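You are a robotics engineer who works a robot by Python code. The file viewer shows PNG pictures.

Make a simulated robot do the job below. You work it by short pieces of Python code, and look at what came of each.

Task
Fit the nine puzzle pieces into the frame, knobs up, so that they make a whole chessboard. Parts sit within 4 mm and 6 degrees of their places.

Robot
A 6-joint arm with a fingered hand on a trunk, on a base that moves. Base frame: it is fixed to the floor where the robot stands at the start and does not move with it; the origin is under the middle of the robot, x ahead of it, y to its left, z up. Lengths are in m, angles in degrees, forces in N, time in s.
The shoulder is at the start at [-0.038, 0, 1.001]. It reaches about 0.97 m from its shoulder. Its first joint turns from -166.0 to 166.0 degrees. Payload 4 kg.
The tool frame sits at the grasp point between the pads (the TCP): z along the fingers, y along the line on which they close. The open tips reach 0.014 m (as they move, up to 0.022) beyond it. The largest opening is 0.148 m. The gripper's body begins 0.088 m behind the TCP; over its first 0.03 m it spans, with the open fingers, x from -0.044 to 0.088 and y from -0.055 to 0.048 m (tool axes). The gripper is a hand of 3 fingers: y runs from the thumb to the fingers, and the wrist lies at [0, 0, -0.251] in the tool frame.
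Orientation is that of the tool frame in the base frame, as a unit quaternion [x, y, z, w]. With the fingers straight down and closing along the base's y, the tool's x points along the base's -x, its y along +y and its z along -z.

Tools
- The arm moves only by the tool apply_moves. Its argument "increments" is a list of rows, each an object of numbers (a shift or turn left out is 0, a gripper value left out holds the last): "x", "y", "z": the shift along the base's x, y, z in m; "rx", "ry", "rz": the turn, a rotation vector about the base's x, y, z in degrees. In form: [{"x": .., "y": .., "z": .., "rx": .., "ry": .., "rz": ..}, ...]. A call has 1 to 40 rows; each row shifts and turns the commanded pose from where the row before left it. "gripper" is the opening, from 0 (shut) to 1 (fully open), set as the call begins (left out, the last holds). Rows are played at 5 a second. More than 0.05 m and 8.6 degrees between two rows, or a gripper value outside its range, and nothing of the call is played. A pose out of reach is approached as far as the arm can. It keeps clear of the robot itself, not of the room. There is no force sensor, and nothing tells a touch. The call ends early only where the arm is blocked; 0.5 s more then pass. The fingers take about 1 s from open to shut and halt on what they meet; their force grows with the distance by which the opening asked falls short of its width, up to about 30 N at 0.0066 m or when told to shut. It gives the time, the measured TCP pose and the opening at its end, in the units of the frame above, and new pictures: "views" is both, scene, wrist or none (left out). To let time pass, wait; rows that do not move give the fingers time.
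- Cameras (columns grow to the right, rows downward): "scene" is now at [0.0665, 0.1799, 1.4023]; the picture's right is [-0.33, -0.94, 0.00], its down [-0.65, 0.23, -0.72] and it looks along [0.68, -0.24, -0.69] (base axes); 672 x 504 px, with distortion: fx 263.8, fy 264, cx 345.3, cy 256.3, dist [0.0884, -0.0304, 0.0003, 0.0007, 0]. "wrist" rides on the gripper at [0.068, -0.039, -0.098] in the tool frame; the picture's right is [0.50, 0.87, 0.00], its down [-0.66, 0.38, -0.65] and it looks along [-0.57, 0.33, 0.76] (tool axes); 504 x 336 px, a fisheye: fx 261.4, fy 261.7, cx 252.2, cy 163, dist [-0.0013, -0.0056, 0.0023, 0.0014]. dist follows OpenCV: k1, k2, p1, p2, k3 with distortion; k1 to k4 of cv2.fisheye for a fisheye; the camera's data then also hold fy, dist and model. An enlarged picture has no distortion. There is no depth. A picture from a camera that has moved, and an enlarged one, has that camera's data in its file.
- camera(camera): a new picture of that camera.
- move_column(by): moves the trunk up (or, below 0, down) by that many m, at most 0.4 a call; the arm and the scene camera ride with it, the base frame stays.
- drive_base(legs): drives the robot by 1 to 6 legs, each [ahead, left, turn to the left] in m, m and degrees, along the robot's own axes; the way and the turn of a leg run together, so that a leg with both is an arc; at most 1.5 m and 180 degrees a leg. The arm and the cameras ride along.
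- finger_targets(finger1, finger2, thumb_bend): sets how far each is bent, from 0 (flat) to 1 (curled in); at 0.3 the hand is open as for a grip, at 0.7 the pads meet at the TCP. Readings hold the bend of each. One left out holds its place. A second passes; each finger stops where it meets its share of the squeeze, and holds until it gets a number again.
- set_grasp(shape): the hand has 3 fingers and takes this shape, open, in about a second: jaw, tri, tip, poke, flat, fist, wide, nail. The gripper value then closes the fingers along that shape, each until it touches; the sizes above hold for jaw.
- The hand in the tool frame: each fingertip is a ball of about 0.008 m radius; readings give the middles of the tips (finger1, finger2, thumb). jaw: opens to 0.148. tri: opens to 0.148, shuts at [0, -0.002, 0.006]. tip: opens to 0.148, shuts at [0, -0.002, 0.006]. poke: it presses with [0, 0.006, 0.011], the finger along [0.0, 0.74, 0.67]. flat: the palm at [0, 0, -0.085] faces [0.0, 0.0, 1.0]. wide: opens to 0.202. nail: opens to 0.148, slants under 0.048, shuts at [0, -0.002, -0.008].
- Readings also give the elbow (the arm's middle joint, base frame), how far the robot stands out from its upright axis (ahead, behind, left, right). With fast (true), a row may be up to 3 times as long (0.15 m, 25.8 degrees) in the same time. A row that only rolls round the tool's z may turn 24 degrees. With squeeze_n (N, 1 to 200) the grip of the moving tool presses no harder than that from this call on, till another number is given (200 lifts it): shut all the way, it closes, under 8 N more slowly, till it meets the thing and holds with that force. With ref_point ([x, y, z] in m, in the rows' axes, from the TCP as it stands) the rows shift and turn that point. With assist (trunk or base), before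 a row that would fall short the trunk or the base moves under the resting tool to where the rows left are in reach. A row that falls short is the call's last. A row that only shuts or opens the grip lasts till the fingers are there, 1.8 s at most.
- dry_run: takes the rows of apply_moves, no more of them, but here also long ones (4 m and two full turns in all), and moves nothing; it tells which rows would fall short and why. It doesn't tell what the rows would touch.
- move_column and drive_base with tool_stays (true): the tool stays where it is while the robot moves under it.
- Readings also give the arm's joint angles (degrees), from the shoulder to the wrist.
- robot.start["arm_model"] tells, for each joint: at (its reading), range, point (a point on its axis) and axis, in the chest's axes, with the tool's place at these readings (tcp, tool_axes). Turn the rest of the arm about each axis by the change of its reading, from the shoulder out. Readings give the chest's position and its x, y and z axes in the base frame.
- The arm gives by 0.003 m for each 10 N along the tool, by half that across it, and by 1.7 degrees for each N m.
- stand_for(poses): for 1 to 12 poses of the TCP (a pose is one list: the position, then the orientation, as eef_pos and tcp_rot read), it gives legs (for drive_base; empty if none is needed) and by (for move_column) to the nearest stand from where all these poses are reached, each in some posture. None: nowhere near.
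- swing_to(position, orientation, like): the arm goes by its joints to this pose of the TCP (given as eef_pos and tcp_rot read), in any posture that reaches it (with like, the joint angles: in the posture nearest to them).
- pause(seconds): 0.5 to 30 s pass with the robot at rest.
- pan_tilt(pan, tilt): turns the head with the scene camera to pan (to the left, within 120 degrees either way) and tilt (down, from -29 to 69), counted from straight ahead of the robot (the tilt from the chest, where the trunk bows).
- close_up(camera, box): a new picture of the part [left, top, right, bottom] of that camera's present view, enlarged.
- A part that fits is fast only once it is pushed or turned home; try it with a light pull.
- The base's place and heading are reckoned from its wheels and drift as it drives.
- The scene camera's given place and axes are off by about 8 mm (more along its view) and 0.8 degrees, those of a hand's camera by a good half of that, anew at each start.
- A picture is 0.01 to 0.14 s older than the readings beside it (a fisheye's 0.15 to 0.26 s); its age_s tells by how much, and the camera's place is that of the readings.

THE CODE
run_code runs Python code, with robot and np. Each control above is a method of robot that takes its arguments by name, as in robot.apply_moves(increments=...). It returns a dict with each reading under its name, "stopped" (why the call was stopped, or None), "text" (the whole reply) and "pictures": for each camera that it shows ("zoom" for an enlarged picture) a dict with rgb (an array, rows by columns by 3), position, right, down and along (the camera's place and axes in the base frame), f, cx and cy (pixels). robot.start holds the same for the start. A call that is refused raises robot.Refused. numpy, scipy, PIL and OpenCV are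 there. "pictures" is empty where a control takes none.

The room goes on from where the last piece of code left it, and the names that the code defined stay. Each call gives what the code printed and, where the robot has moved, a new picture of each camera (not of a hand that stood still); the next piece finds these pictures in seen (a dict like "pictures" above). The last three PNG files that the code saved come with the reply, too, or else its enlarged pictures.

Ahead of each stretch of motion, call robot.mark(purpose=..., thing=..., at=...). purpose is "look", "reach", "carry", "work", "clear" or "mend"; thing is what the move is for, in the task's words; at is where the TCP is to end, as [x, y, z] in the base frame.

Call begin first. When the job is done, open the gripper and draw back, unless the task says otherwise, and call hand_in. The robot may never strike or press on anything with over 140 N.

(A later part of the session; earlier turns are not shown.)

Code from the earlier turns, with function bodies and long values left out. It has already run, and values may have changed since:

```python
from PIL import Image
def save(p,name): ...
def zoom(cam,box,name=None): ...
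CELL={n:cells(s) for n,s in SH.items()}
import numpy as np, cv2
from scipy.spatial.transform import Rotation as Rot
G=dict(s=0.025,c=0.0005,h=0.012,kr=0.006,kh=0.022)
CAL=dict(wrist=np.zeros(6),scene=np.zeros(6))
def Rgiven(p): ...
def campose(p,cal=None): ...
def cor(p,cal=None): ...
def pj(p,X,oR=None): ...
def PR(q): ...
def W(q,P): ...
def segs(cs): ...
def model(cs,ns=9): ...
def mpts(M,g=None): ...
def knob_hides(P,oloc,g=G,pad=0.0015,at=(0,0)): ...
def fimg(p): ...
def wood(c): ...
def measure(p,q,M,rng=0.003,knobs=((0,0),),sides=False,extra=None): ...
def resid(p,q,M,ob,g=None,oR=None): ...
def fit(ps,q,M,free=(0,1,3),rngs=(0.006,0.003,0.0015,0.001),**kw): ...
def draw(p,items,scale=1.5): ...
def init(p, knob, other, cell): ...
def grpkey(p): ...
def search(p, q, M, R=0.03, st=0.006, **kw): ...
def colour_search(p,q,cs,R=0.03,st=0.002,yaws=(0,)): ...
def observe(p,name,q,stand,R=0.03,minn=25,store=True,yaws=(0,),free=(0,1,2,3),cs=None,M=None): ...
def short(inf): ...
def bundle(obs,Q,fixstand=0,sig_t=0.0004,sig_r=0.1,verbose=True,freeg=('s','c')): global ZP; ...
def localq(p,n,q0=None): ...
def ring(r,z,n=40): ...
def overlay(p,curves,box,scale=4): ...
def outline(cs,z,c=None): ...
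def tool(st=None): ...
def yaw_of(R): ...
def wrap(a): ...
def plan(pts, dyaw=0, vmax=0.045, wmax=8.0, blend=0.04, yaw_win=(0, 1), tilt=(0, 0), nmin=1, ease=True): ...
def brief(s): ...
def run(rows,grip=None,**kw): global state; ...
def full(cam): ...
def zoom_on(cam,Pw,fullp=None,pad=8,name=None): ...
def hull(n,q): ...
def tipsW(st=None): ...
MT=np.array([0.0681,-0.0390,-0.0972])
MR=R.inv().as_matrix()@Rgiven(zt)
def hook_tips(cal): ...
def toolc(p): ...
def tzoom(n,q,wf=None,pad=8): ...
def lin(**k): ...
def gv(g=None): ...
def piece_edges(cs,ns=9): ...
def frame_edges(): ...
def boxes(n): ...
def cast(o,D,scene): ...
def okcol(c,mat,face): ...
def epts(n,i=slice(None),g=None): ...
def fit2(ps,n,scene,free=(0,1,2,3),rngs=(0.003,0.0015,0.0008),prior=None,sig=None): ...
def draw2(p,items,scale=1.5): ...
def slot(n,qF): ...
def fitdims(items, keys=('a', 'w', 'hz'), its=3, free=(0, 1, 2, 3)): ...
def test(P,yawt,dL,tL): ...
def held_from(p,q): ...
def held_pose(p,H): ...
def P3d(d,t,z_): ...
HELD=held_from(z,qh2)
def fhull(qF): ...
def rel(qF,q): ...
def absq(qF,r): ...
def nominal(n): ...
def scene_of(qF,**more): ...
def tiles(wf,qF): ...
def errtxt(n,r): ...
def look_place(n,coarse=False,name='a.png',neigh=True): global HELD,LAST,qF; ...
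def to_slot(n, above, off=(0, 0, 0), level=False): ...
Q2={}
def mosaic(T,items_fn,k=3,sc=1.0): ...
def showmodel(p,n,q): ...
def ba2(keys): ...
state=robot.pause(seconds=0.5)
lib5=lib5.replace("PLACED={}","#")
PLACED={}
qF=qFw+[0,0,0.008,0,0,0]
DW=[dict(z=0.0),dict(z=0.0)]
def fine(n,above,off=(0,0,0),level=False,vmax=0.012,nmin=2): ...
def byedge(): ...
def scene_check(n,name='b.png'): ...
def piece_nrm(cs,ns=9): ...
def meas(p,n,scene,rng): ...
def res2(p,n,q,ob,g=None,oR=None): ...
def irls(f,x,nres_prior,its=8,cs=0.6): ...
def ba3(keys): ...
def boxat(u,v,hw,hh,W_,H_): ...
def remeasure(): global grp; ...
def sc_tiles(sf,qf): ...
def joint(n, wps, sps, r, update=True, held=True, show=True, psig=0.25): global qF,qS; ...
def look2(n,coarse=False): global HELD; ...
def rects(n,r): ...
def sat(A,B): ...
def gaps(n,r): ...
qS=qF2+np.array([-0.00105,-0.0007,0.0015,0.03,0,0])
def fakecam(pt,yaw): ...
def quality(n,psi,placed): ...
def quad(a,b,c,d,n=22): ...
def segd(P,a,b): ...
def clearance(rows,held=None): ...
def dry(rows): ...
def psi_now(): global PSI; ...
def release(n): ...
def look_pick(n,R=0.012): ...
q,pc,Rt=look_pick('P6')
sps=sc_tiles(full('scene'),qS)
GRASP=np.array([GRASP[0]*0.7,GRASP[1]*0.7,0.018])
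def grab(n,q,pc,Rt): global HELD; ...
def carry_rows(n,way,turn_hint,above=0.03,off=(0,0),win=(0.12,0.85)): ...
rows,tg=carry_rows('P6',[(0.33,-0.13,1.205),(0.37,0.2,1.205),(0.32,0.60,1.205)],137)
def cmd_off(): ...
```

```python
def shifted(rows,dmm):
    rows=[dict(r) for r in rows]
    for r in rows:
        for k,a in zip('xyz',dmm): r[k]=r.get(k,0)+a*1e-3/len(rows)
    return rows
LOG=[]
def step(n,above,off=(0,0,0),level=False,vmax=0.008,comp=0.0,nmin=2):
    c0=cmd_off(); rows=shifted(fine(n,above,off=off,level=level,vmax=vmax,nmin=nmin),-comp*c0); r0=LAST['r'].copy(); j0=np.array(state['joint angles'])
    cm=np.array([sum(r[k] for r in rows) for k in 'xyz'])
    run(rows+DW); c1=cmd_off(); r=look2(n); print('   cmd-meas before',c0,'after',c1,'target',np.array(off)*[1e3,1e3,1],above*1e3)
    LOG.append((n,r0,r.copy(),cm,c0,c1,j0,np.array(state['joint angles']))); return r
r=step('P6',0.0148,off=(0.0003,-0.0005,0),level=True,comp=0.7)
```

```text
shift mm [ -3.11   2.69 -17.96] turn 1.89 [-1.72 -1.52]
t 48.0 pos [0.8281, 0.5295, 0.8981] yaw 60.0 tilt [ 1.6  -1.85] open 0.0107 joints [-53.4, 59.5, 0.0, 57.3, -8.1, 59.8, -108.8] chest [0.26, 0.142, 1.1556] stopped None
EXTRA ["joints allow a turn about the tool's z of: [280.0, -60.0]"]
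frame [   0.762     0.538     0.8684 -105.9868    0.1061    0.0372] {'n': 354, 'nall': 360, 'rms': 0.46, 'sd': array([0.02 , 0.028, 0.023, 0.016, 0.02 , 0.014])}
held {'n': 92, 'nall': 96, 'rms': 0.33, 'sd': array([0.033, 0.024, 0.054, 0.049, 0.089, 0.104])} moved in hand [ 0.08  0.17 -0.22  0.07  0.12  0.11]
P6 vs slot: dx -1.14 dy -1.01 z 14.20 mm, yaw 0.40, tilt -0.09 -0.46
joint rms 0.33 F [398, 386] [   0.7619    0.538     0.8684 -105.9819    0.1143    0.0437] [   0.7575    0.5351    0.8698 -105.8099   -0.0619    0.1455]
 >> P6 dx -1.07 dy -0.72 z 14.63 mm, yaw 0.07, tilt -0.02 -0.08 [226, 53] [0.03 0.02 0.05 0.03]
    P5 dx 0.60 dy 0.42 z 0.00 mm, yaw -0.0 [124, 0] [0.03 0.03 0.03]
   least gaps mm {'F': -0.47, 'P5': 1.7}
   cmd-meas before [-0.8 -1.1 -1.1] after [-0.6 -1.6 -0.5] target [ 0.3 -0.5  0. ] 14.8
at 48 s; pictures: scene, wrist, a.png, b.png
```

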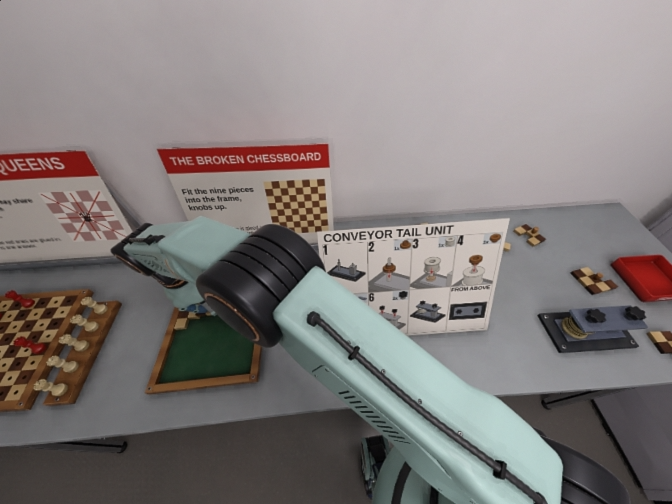

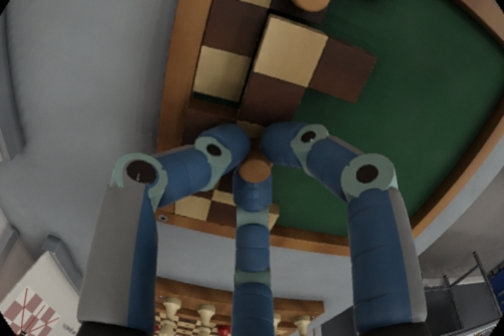

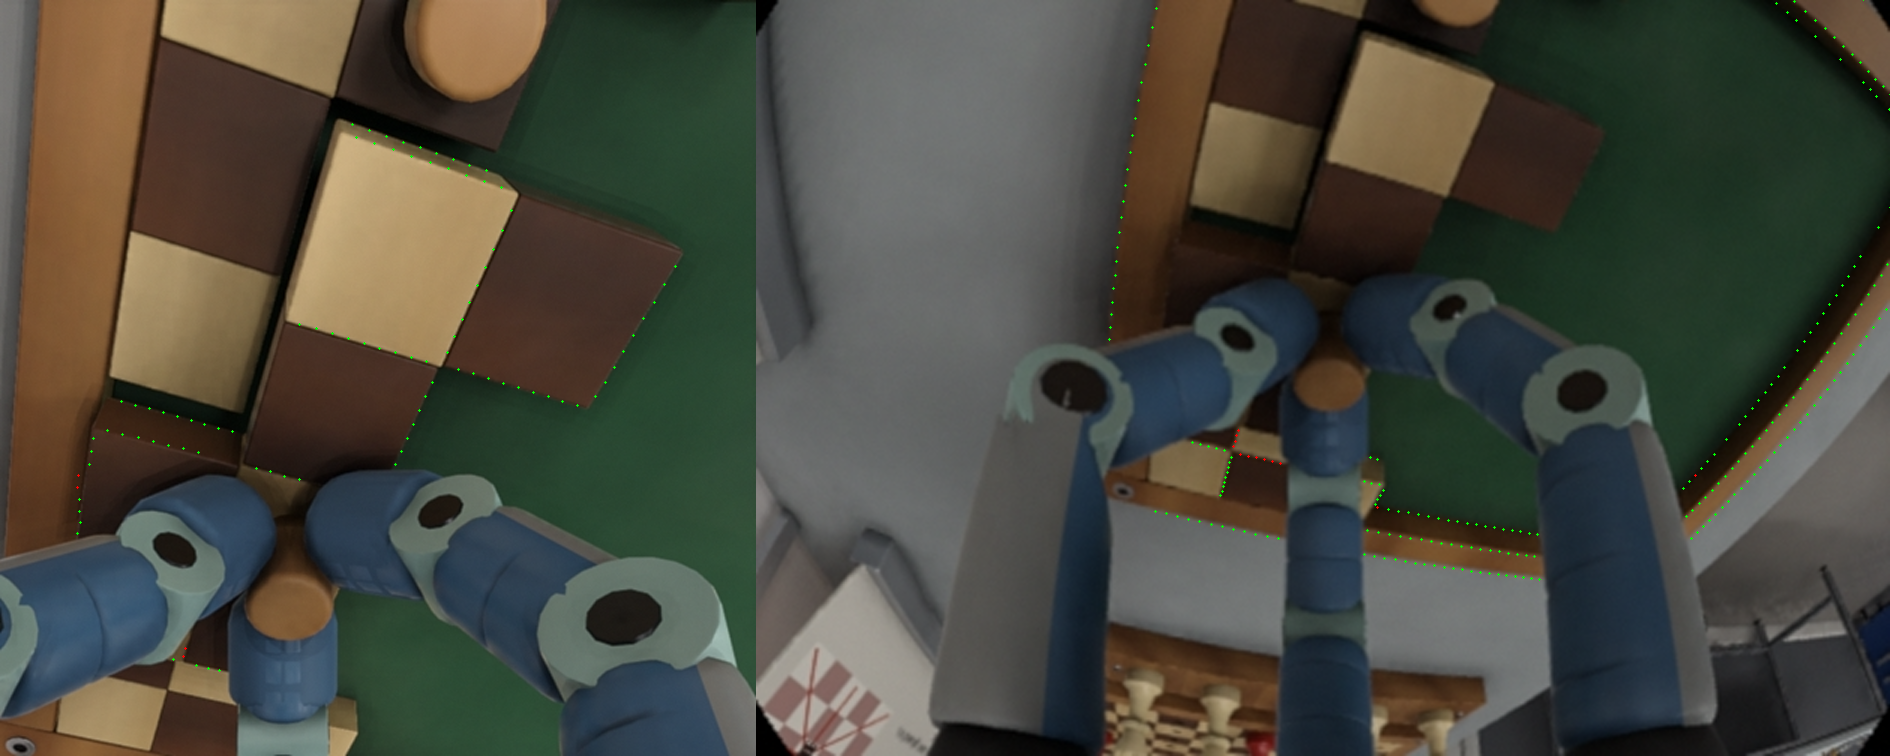

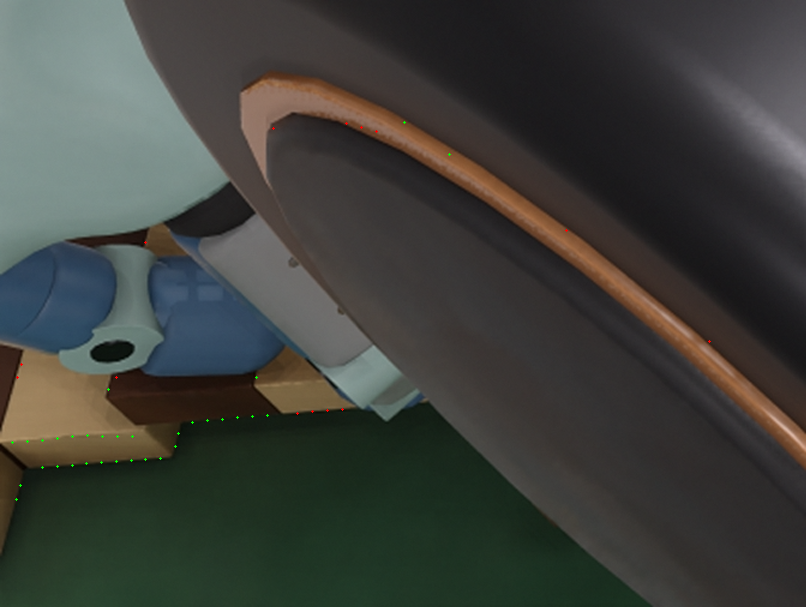

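```python
HIST=[]
def enter(n,above,off=(0,0,0),level=False,rim=0.0130):
    # sideways first, just over the rim, then straight down
    r0=LAST['r'].copy(); HIST.append(dict(LAST,qF=qF.copy()))
    top=min(r0[2],max(rim,above)); rows=fine(n,top,off=off,level=level,vmax=0.004,nmin=2); dz=above-top
    if dz<-1e-4:
        k=int(np.ceil(-dz/0.003)); rows+=[dict(z=0.0)]+[dict(z=dz/k)]*k
    run(rows+DW); r=look2(n); print('   target',np.array(off)*[1e3,1e3,1],above*1e3); return r
r=enter('P6',0.0095,off=(0.0003,-0.0005,0))
```

```text
shift mm [-0.17 -1.37 -1.64] turn -0.07 [0. 0.]
t 49.5 pos [0.8282, 0.5264, 0.8933] yaw 60.2 tilt [ 1.76 -1.89] open 0.0111 joints [-53.2, 59.5, 0.0, 58.1, -8.2, 59.0, -108.9] chest [0.2599, 0.142, 1.1556] stopped None
EXTRA ["joints allow a turn about the tool's z of: [280.0, -60.0]"]
frame [   0.7625    0.5354    0.8682 -105.773    -0.0098    0.0037] {'n': 333, 'nall': 343, 'rms': 0.47, 'sd': array([0.022, 0.032, 0.024, 0.017, 0.02 , 0.015])}
held {'n': 76, 'nall': 76, 'rms': 0.4, 'sd': array([0.045, 0.051, 0.09 , 0.062, 0.134, 0.138])} moved in hand [-0.13  0.25 -0.18  1.02 -0.    0.53]
P6 vs slot: dx 1.30 dy -0.14 z 10.04 mm, yaw 0.98, tilt -0.07 -0.48
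joint rms 0.29 F [385, 382] [   0.7625    0.5354    0.8682 -105.8007   -0.0495   -0.0226] [   0.7577    0.5354    0.8691 -105.7884    0.0617    0.1339]
 >> P6 dx 1.40 dy 0.11 z 10.22 mm, yaw 0.88, tilt 0.28 -0.64 [188, 53] [0.04 0.02 0.05 0.03]
    P5 dx 0.69 dy 0.43 z 0.00 mm, yaw 0.2 [64, 1] [0.04 0.04 0.05]
   least gaps mm {'F': 0.27, 'P5': -0.39}
   target [ 0.3 -0.5  0. ] 9.5
at 50 s; pictures: scene, wrist, a.png, b.png
```

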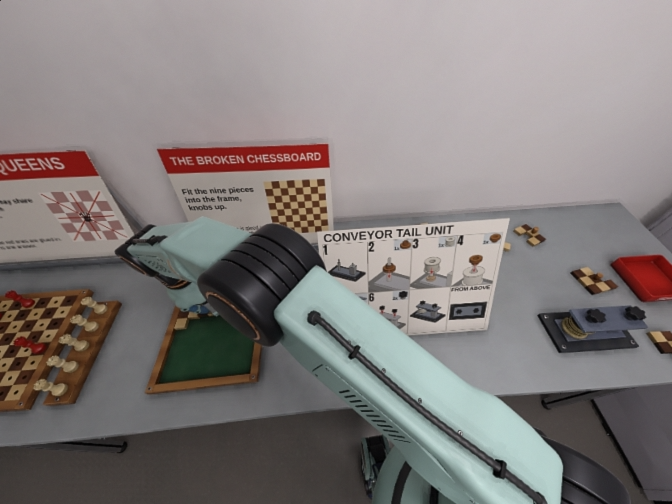

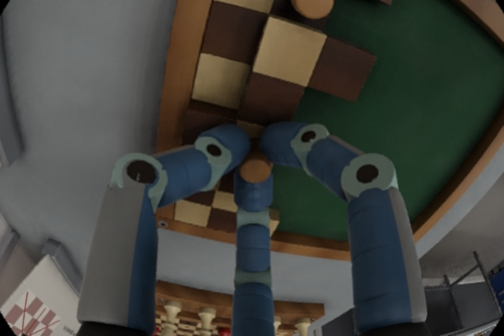

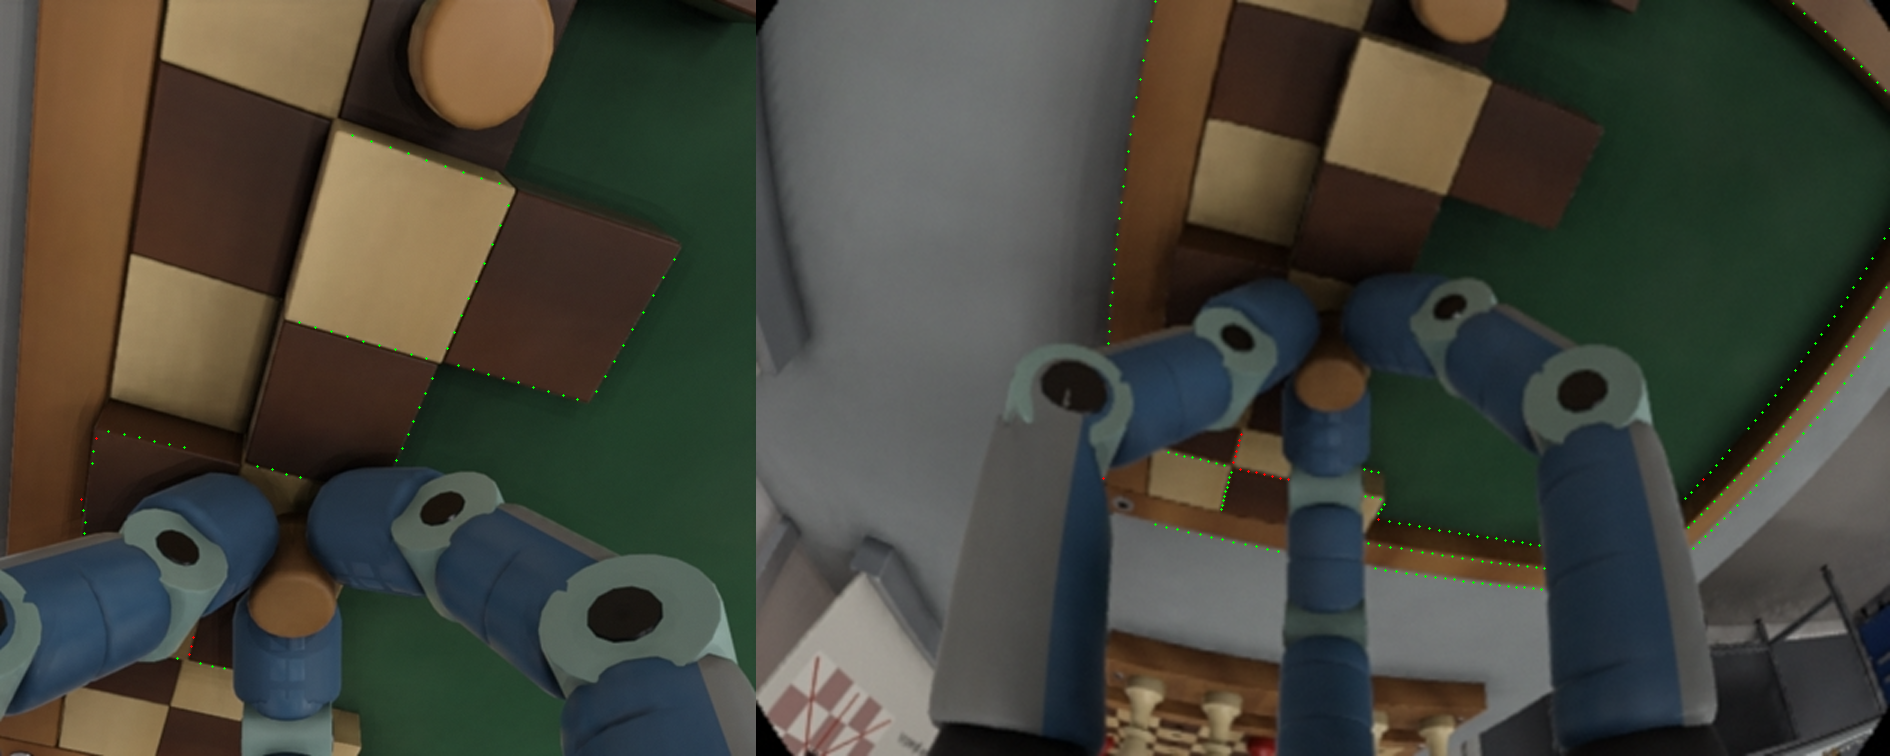

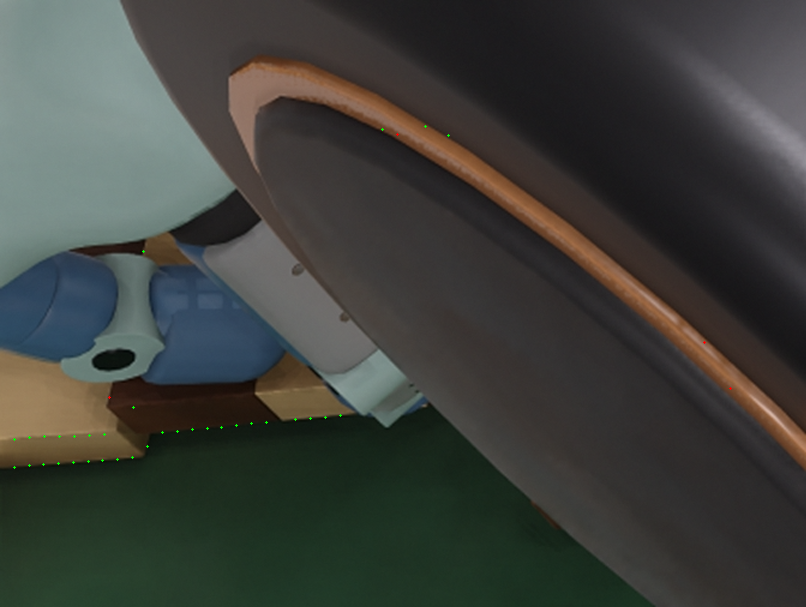

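```python
HIST.append(dict(LAST,qF=qF.copy()))
run(fine('P6',0.0003,off=(0.0003,0.0002,0.2),vmax=0.003)+DW); r=look2('P6'); print(cmd_off())
```

```text
shift mm [ 0.35  1.08 -9.92] turn -0.68 [0. 0.]
t 51.2 pos [0.828, 0.5292, 0.886] yaw 59.6 tilt [ 1.75 -1.9 ] open 0.0114 joints [-53.3, 60.5, 0.0, 57.4, -8.4, 58.8, -108.1] chest [0.2596, 0.1419, 1.1556] stopped None
EXTRA ["joints allow a turn about the tool's z of: [280.0, -60.0]"]
frame [   0.7612    0.5369    0.8675 -105.8572    0.0529   -0.1005] {'n': 310, 'nall': 323, 'rms': 0.48, 'sd': array([0.025, 0.041, 0.027, 0.018, 0.021, 0.016])}
held {'n': 62, 'nall': 68, 'rms': 0.33, 'sd': array([0.037, 0.064, 0.11 , 0.07 , 0.228, 0.202])} moved in hand [ 0.46  0.44 -0.19  0.09 -0.15  1.87]
P6 vs slot: dx -1.29 dy -0.97 z 2.88 mm, yaw 0.56, tilt 0.47 -2.70
joint rms 0.32 F [356, 374] [   0.7611    0.537     0.8676 -105.8793   -0.04     -0.1129] [   0.7578    0.5354    0.8688 -105.8033    0.0837    0.1027]
 >> P6 dx -0.30 dy -0.51 z 3.50 mm, yaw 1.20, tilt -0.47 -5.42 [158, 56] [0.05 0.02 0.05 0.03]
    P5 dx 0.23 dy 0.64 z 0.00 mm, yaw 0.5 [61, 0] [0.05 0.04 0.05]
   least gaps mm {'F': 0.64, 'P5': -0.08}
[-0.7 -1.6 -3.2]
at 51 s; pictures: scene, wrist, a.png, b.png
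```

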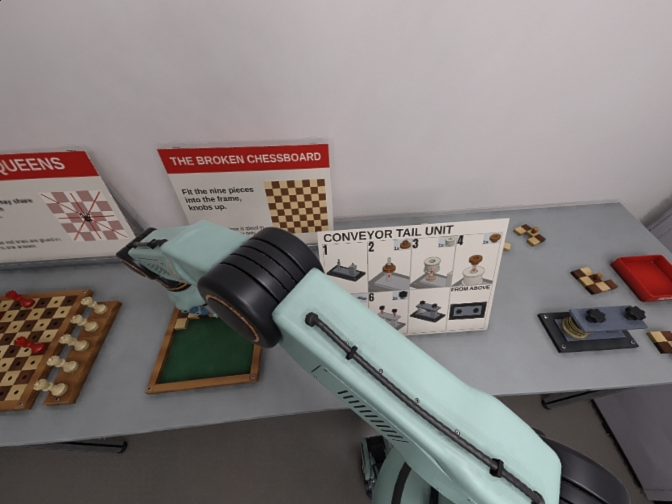

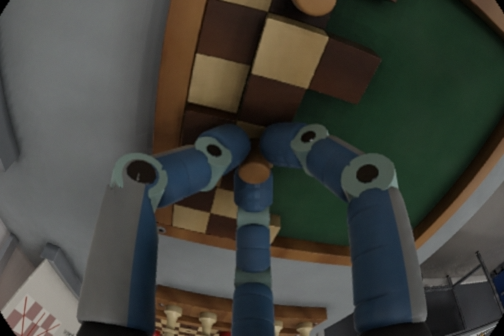

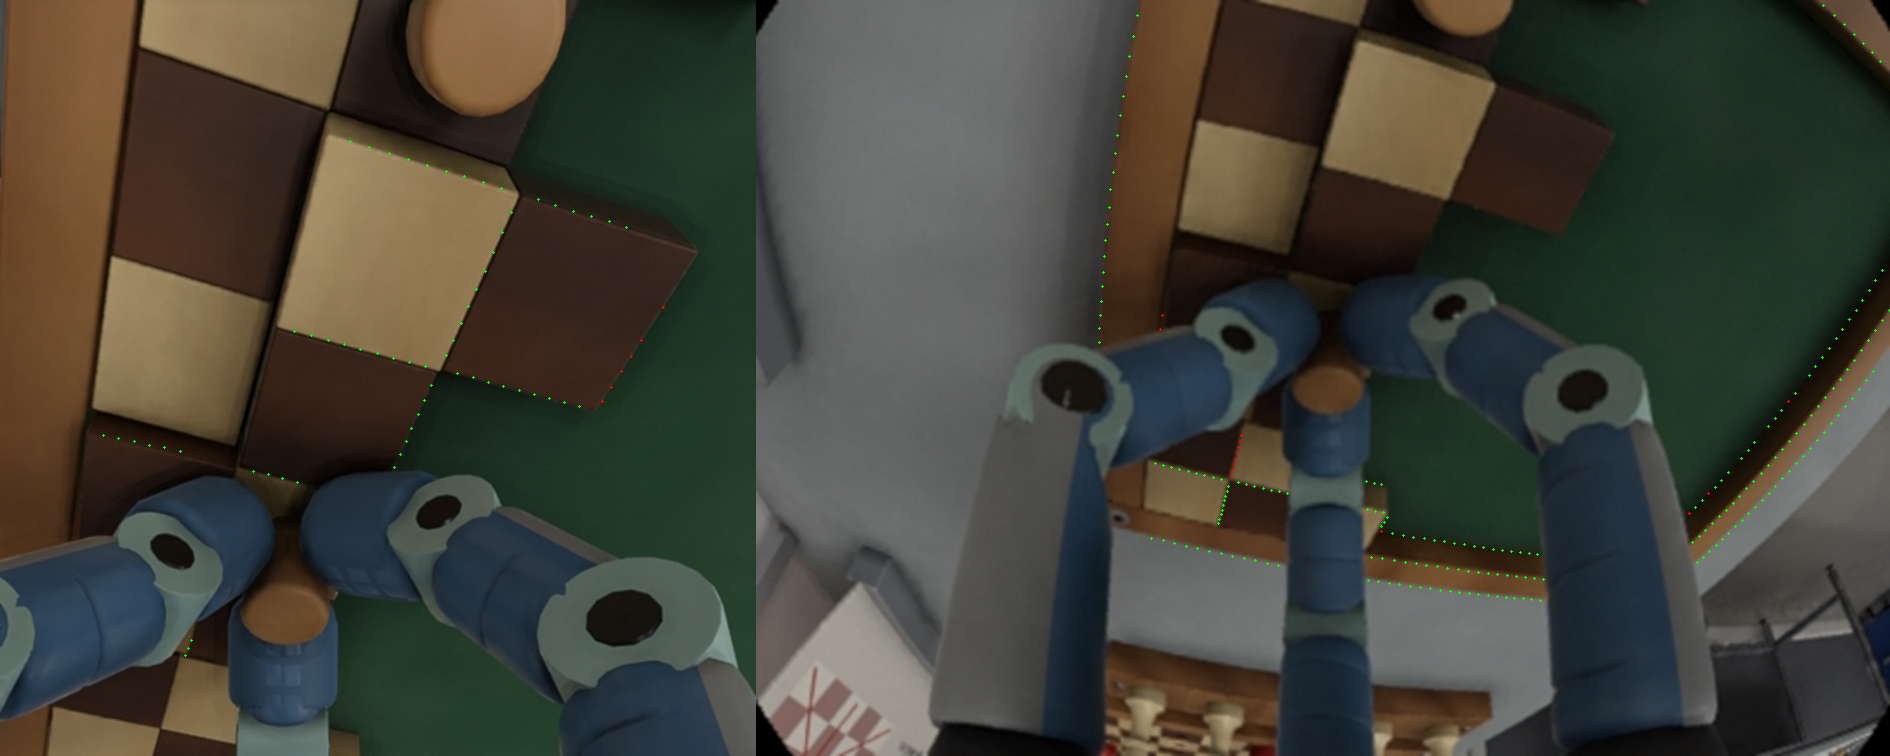

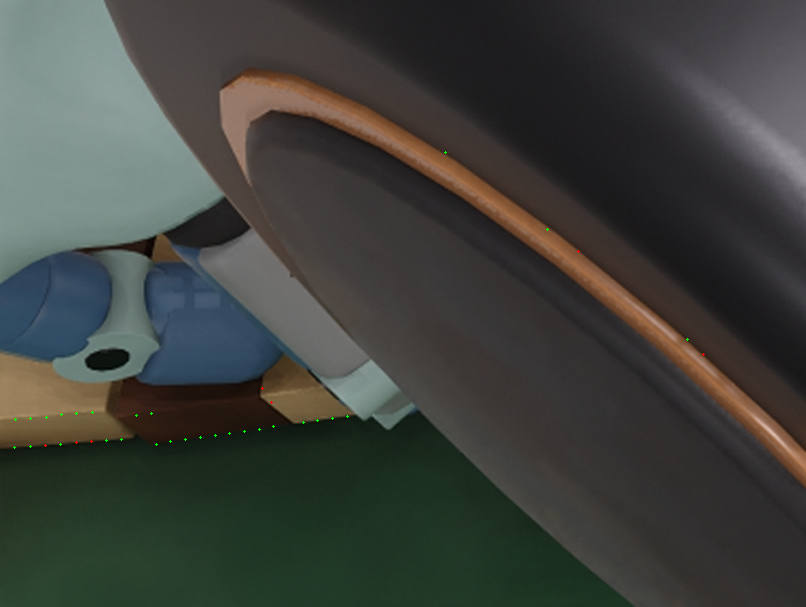

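```python
c1=zoom('wrist',[235,0,335,100],'a.png'); c2=zoom('wrist',[165,60,265,160],'b.png')
ps=LAST['T']+[LAST['zp'],c1,c2]
sc=scene_of(qF,P6=LAST['q'])
q6,inf=fit2(ps,'P6',sc,free=range(6),rngs=(0.001,0.0007,0.0005)); print(errtxt('P6',rel(qF,q6)),short(inf)); sc['P6']=q6
q5_,inf=fit2(ps,'P5',sc,free=range(6),rngs=(0.001,0.0007,0.0005),sig=(2,2,1,2,1,1)); print(errtxt('P5',rel(qF,q5_)),short(inf))
r6=rel(qF,q6); s=G['s']; c=G['c']
for nm,P in dict(right_far=(-2.5*s+c,-0.5*s+c,-0.012),right_near=(-2.5*s+c,1.5*s-c,-0.012),left_far=(1.5*s-c,-1.5*s+c,-0.012),left_near=(1.5*s-c,0.5*s-c,-0.012)).items(): print(nm,(W(r6,P)[0]*1e3).round(2))
print('P5 (1,6) corner',W(rel(qF,q5_),[0.5*s-c,0.5*s-c,0])*1e3,W(rel(qF,q5_),[-0.5*s+c,0.5*s-c,0])*1e3,W(rel(qF,q5_),[-0.5*s+c,-0.5*s+c,0])*1e3,W(rel(qF,q5_),[0.5*s-c,-0.5*s+c,0])*1e3)
```

```text
dx -0.28 dy -0.49 z 3.63 mm, yaw 1.21, tilt -0.38 -5.40 {'n': 184, 'nall': 210, 'rms': 0.44, 'sd': array([0.02 , 0.031, 0.066, 0.025, 0.104, 0.058])}
dx 0.13 dy 0.65 z 0.20 mm, yaw 0.14, tilt 0.09 1.05 {'n': 84, 'nall': 84, 'rms': 0.31, 'sd': array([0.015, 0.02 , 0.072, 0.024, 0.177, 0.116])}
right_far [51.97 78.49 -2.35]
right_near [53.03 27.14 -1.91]
left_far [-51.45 102.28 -12.28]
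left_near [-50.39  50.93 -11.84]
P5 (1,6) corner [[77.8385 52.9951 -0.0513]] [[77.776  78.361  -0.0099]] [[52.4144 78.2978  0.4565]] [[52.4768 52.9318  0.4152]]
at 51 s; pictures: a.png, b.png
```

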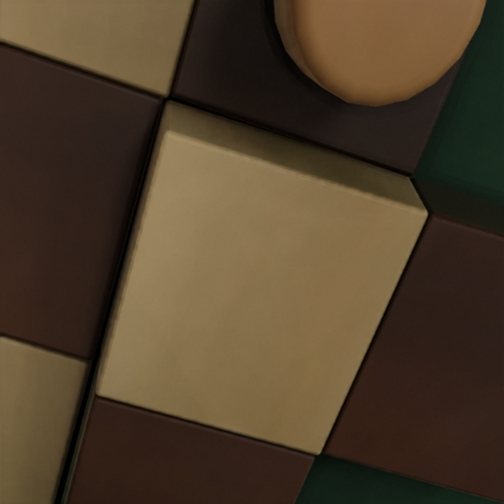

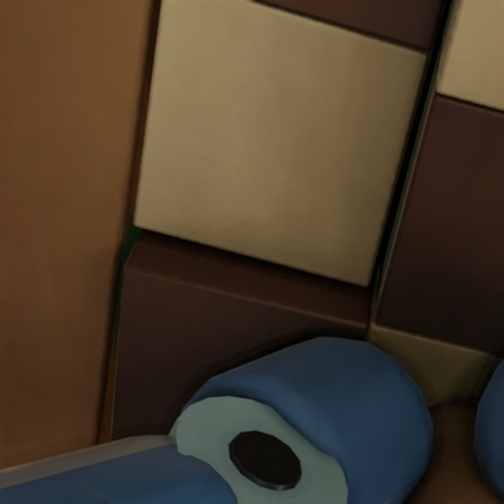

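```python
lib5=lib5.replace("sig=(0.5,0.5,0.3,1,0.5,0.5))","sig=(1,1,0.7,2,2,2))").replace("rngs=(0.002,0.001,0.0006)","rngs=(0.003,0.002,0.001,0.0006)"); open('lib5.py','w').write(lib5); exec(lib5)
HELD=held_from(LAST['zp'],q6)
def fmove(dx=0,dy=0,dz=0,yaw=0,n=2):  # mm in the frame's axes
    v=PR(np.r_[qF[:4],0,0])@np.array([dx,dy,dz])*1e-3; return [dict(x=v[0]/n,y=v[1]/n,z=v[2]/n,rz=yaw/n)]*n
robot.mark(purpose='mend',thing='puzzle piece (zigzag)',at=[float(x) for x in tool()[0]])
run(fmove(-0.2,-0.4,1.2,-1.4,3)+DW); r=look2('P6'); print(cmd_off())
```

```text
t 52.3 pos [0.8271, 0.5279, 0.8832] yaw 58.1 tilt [ 1.51 -1.78] open 0.0111 joints [-53.2, 60.5, 0.0, 57.6, -8.0, 58.6, -106.8] chest [0.2599, 0.142, 1.1555] stopped None
EXTRA ["joints allow a turn about the tool's z of: [280.0, -60.0]"]
frame [   0.7622    0.5358    0.8679 -105.9439    0.066    -0.0391] {'n': 324, 'nall': 337, 'rms': 0.52, 'sd': array([0.026, 0.038, 0.027, 0.019, 0.022, 0.016])}
held {'n': 59, 'nall': 59, 'rms': 0.37, 'sd': array([0.041, 0.061, 0.16 , 0.056, 0.243, 0.143])} moved in hand [ 0.47 -0.12 -0.4  -0.61 -0.25 -3.17]
P6 vs slot: dx 0.15 dy -1.01 z 1.45 mm, yaw -1.08, tilt -0.34 -2.18
joint rms 0.25 F [358, 380] [   0.7622    0.5359    0.868  -105.9749    0.0282   -0.0657] [   0.7578    0.5354    0.8688 -105.7919    0.1004    0.1111]
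 >> P6 dx 0.19 dy -0.88 z 1.68 mm, yaw -1.13, tilt -0.34 -1.88 [149, 41] [0.04 0.02 0.05 0.03]
    P5 dx 0.59 dy 0.32 z 0.00 mm, yaw 0.1 [90, 0] [0.04 0.04 0.03]
   least gaps mm {'F': 0.82, 'P5': -0.19}
[0.1 0.3 1. ]
at 52 s; pictures: scene, wrist, a.png, b.png
```

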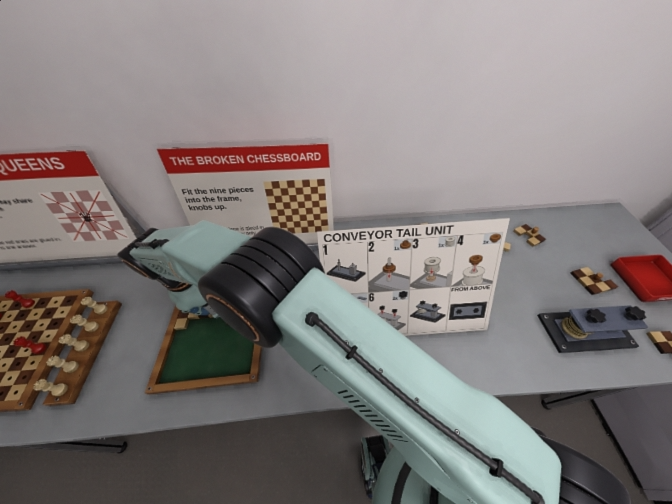

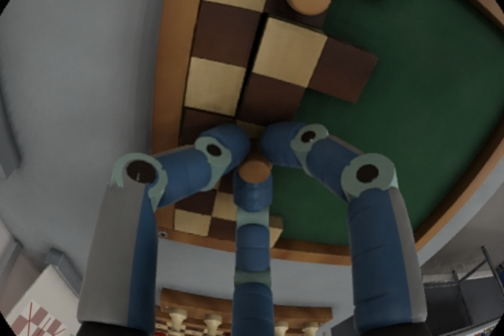

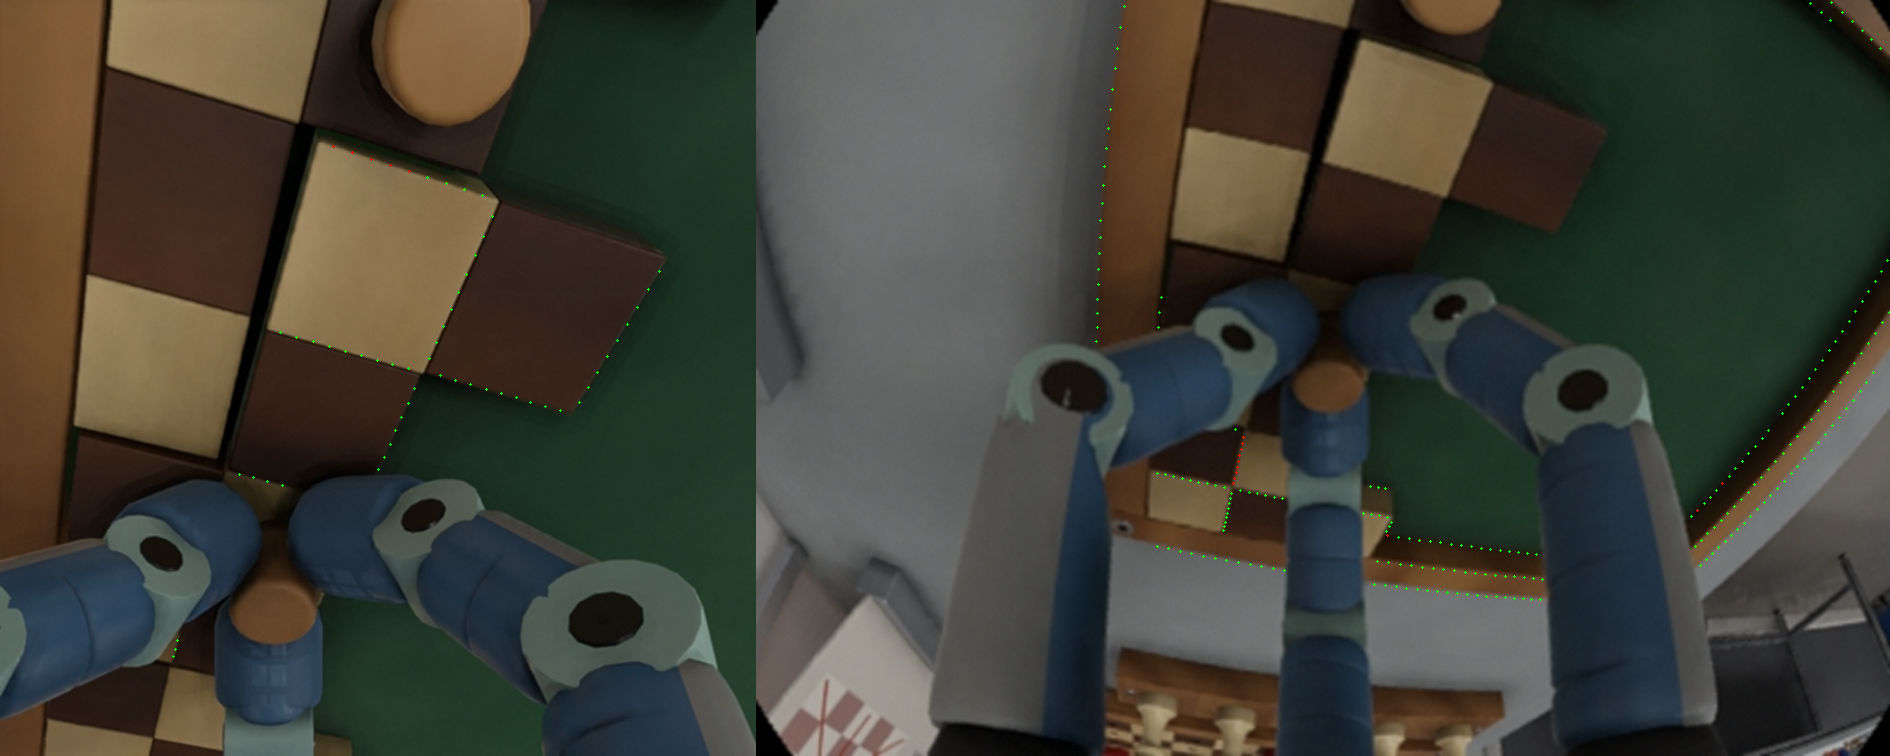

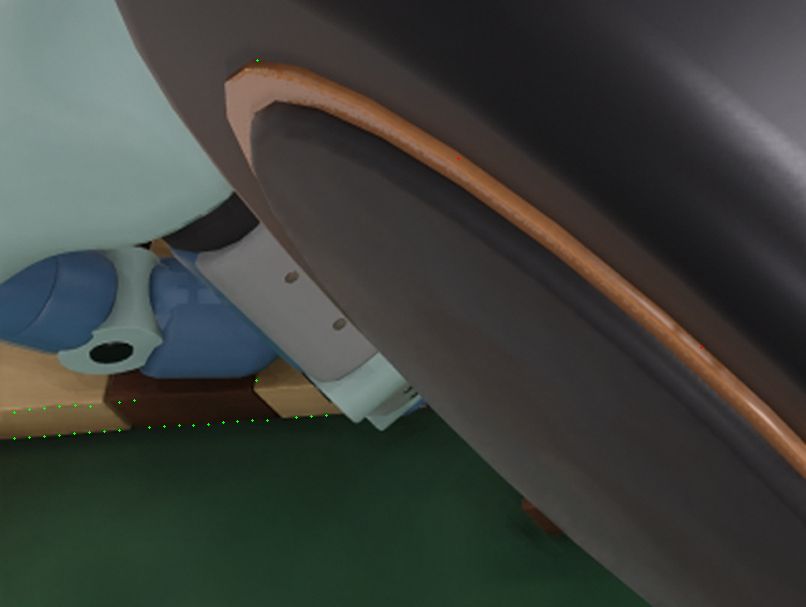

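```python
robot.mark(purpose='carry',thing='puzzle piece (zigzag)',at=[float(x) for x in tool()[0]-[0,0,0.0015]])
run(fmove(-0.1,0.9,-1.6,1.0,3)+DW); r=look2('P6'); print(cmd_off())
```

```text
t 53.4 pos [0.8292, 0.5288, 0.8836] yaw 59.1 tilt [ 1.63 -1.71] open 0.0111 joints [-53.1, 60.6, 0.0, 57.5, -8.0, 58.5, -107.9] chest [0.26, 0.142, 1.1556] stopped None
EXTRA ["joints allow a turn about the tool's z of: [280.0, -60.0]"]
frame [   0.7618    0.5371    0.8684 -105.5978    0.0546    0.1531] {'n': 317, 'nall': 330, 'rms': 0.52, 'sd': array([0.025, 0.037, 0.028, 0.019, 0.023, 0.015])}
held {'n': 56, 'nall': 56, 'rms': 0.28, 'sd': array([0.036, 0.052, 0.131, 0.047, 0.193, 0.112])} moved in hand [ 0.12  0.02 -0.16 -0.71 -0.04 -0.48]
P6 vs slot: dx 0.00 dy -0.08 z 1.08 mm, yaw -1.19, tilt -0.24 -1.26
joint rms 0.27 F [355, 385] [   0.7617    0.5371    0.8685 -105.626     0.0073    0.1342] [   0.7578    0.5353    0.869  -105.7925    0.0734    0.0771]
 >> P6 dx 0.06 dy 0.01 z 1.05 mm, yaw -1.12, tilt -0.11 -1.50 [136, 54] [0.04 0.02 0.05 0.03]
    P5 dx 0.65 dy 0.32 z 0.00 mm, yaw 0.1 [84, 0] [0.04 0.04 0.03]
   least gaps mm {'F': -0.11, 'P5': 0.09}
[-0.5 -1.2 -1.1]
at 53 s; pictures: scene, wrist, a.png, b.png
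```

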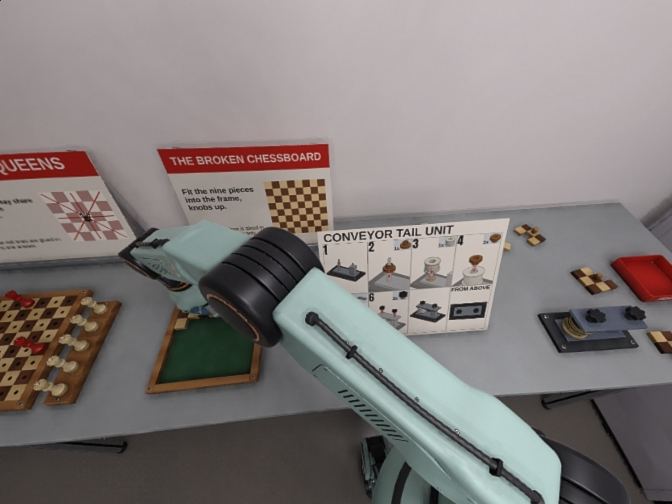

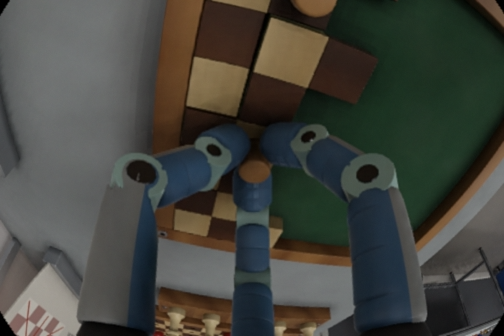

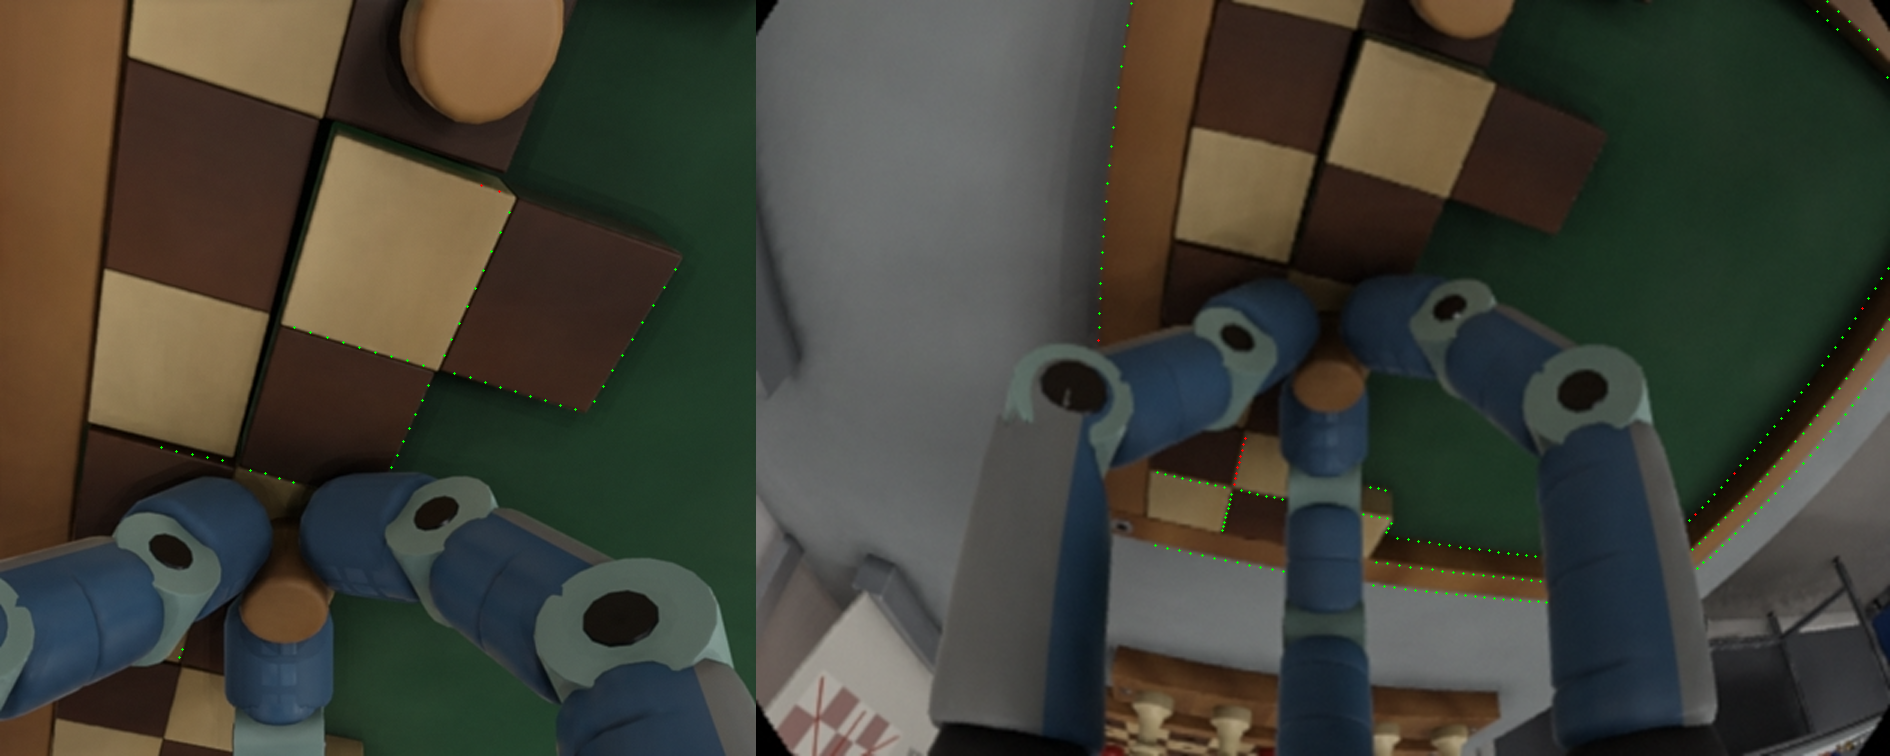

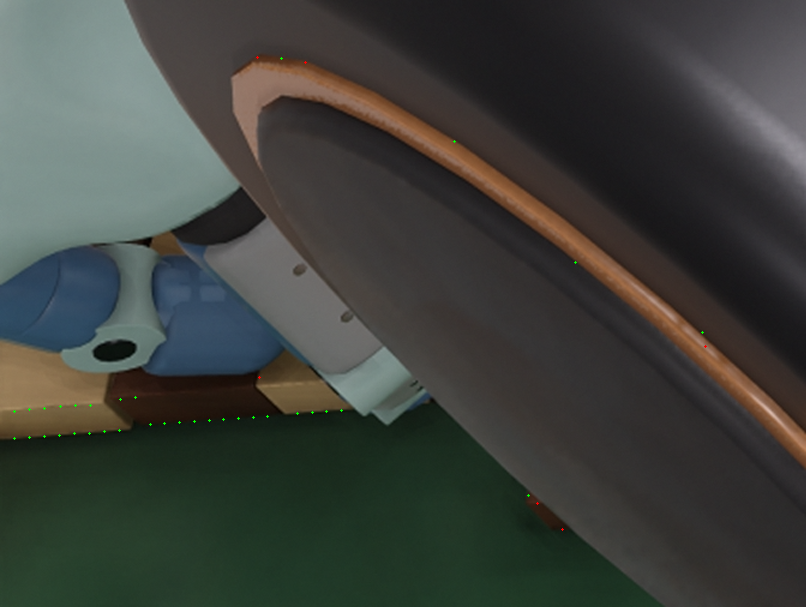

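```python
run(fmove(0.0,0.7,0.0,1.5,3)+DW); r=look2('P6'); print(cmd_off())
```

```text
t 54.5 pos [0.8289, 0.5266, 0.8841] yaw 60.2 tilt [ 1.53 -1.5 ] open 0.0111 joints [-53.0, 60.6, 0.0, 57.7, -7.9, 58.2, -109.3] chest [0.2599, 0.142, 1.1556] stopped None
EXTRA ["joints allow a turn about the tool's z of: [280.0, -60.0]"]
frame [   0.7617    0.5369    0.8672 -105.878    -0.0244    0.0086] {'n': 311, 'nall': 326, 'rms': 0.51, 'sd': array([0.025, 0.042, 0.029, 0.019, 0.023, 0.016])}
held {'n': 50, 'nall': 50, 'rms': 0.24, 'sd': array([0.036, 0.053, 0.142, 0.047, 0.199, 0.122])} moved in hand [ 0.04  0.11  0.16 -0.21 -0.03 -1.14]
P6 vs slot: dx 0.93 dy 0.82 z 0.60 mm, yaw 0.15, tilt -0.07 -0.30
joint rms 0.29 F [351, 383] [   0.7617    0.5369    0.8674 -105.9393   -0.1371   -0.0302] [   0.7578    0.5354    0.8689 -105.7965    0.0748    0.1005]
 >> P6 dx 0.81 dy 0.78 z 0.14 mm, yaw 0.28, tilt -0.30 -0.28 [105, 41] [0.05 0.03 0.06 0.03]
    P5 dx 0.72 dy 0.50 z 0.00 mm, yaw 0.5 [68, 1] [0.05 0.04 0.05]
   least gaps mm {'F': -0.16, 'P5': -0.27}
[-0.2  0.7 -1.6]
at 55 s; pictures: scene, wrist, a.png, b.png
```

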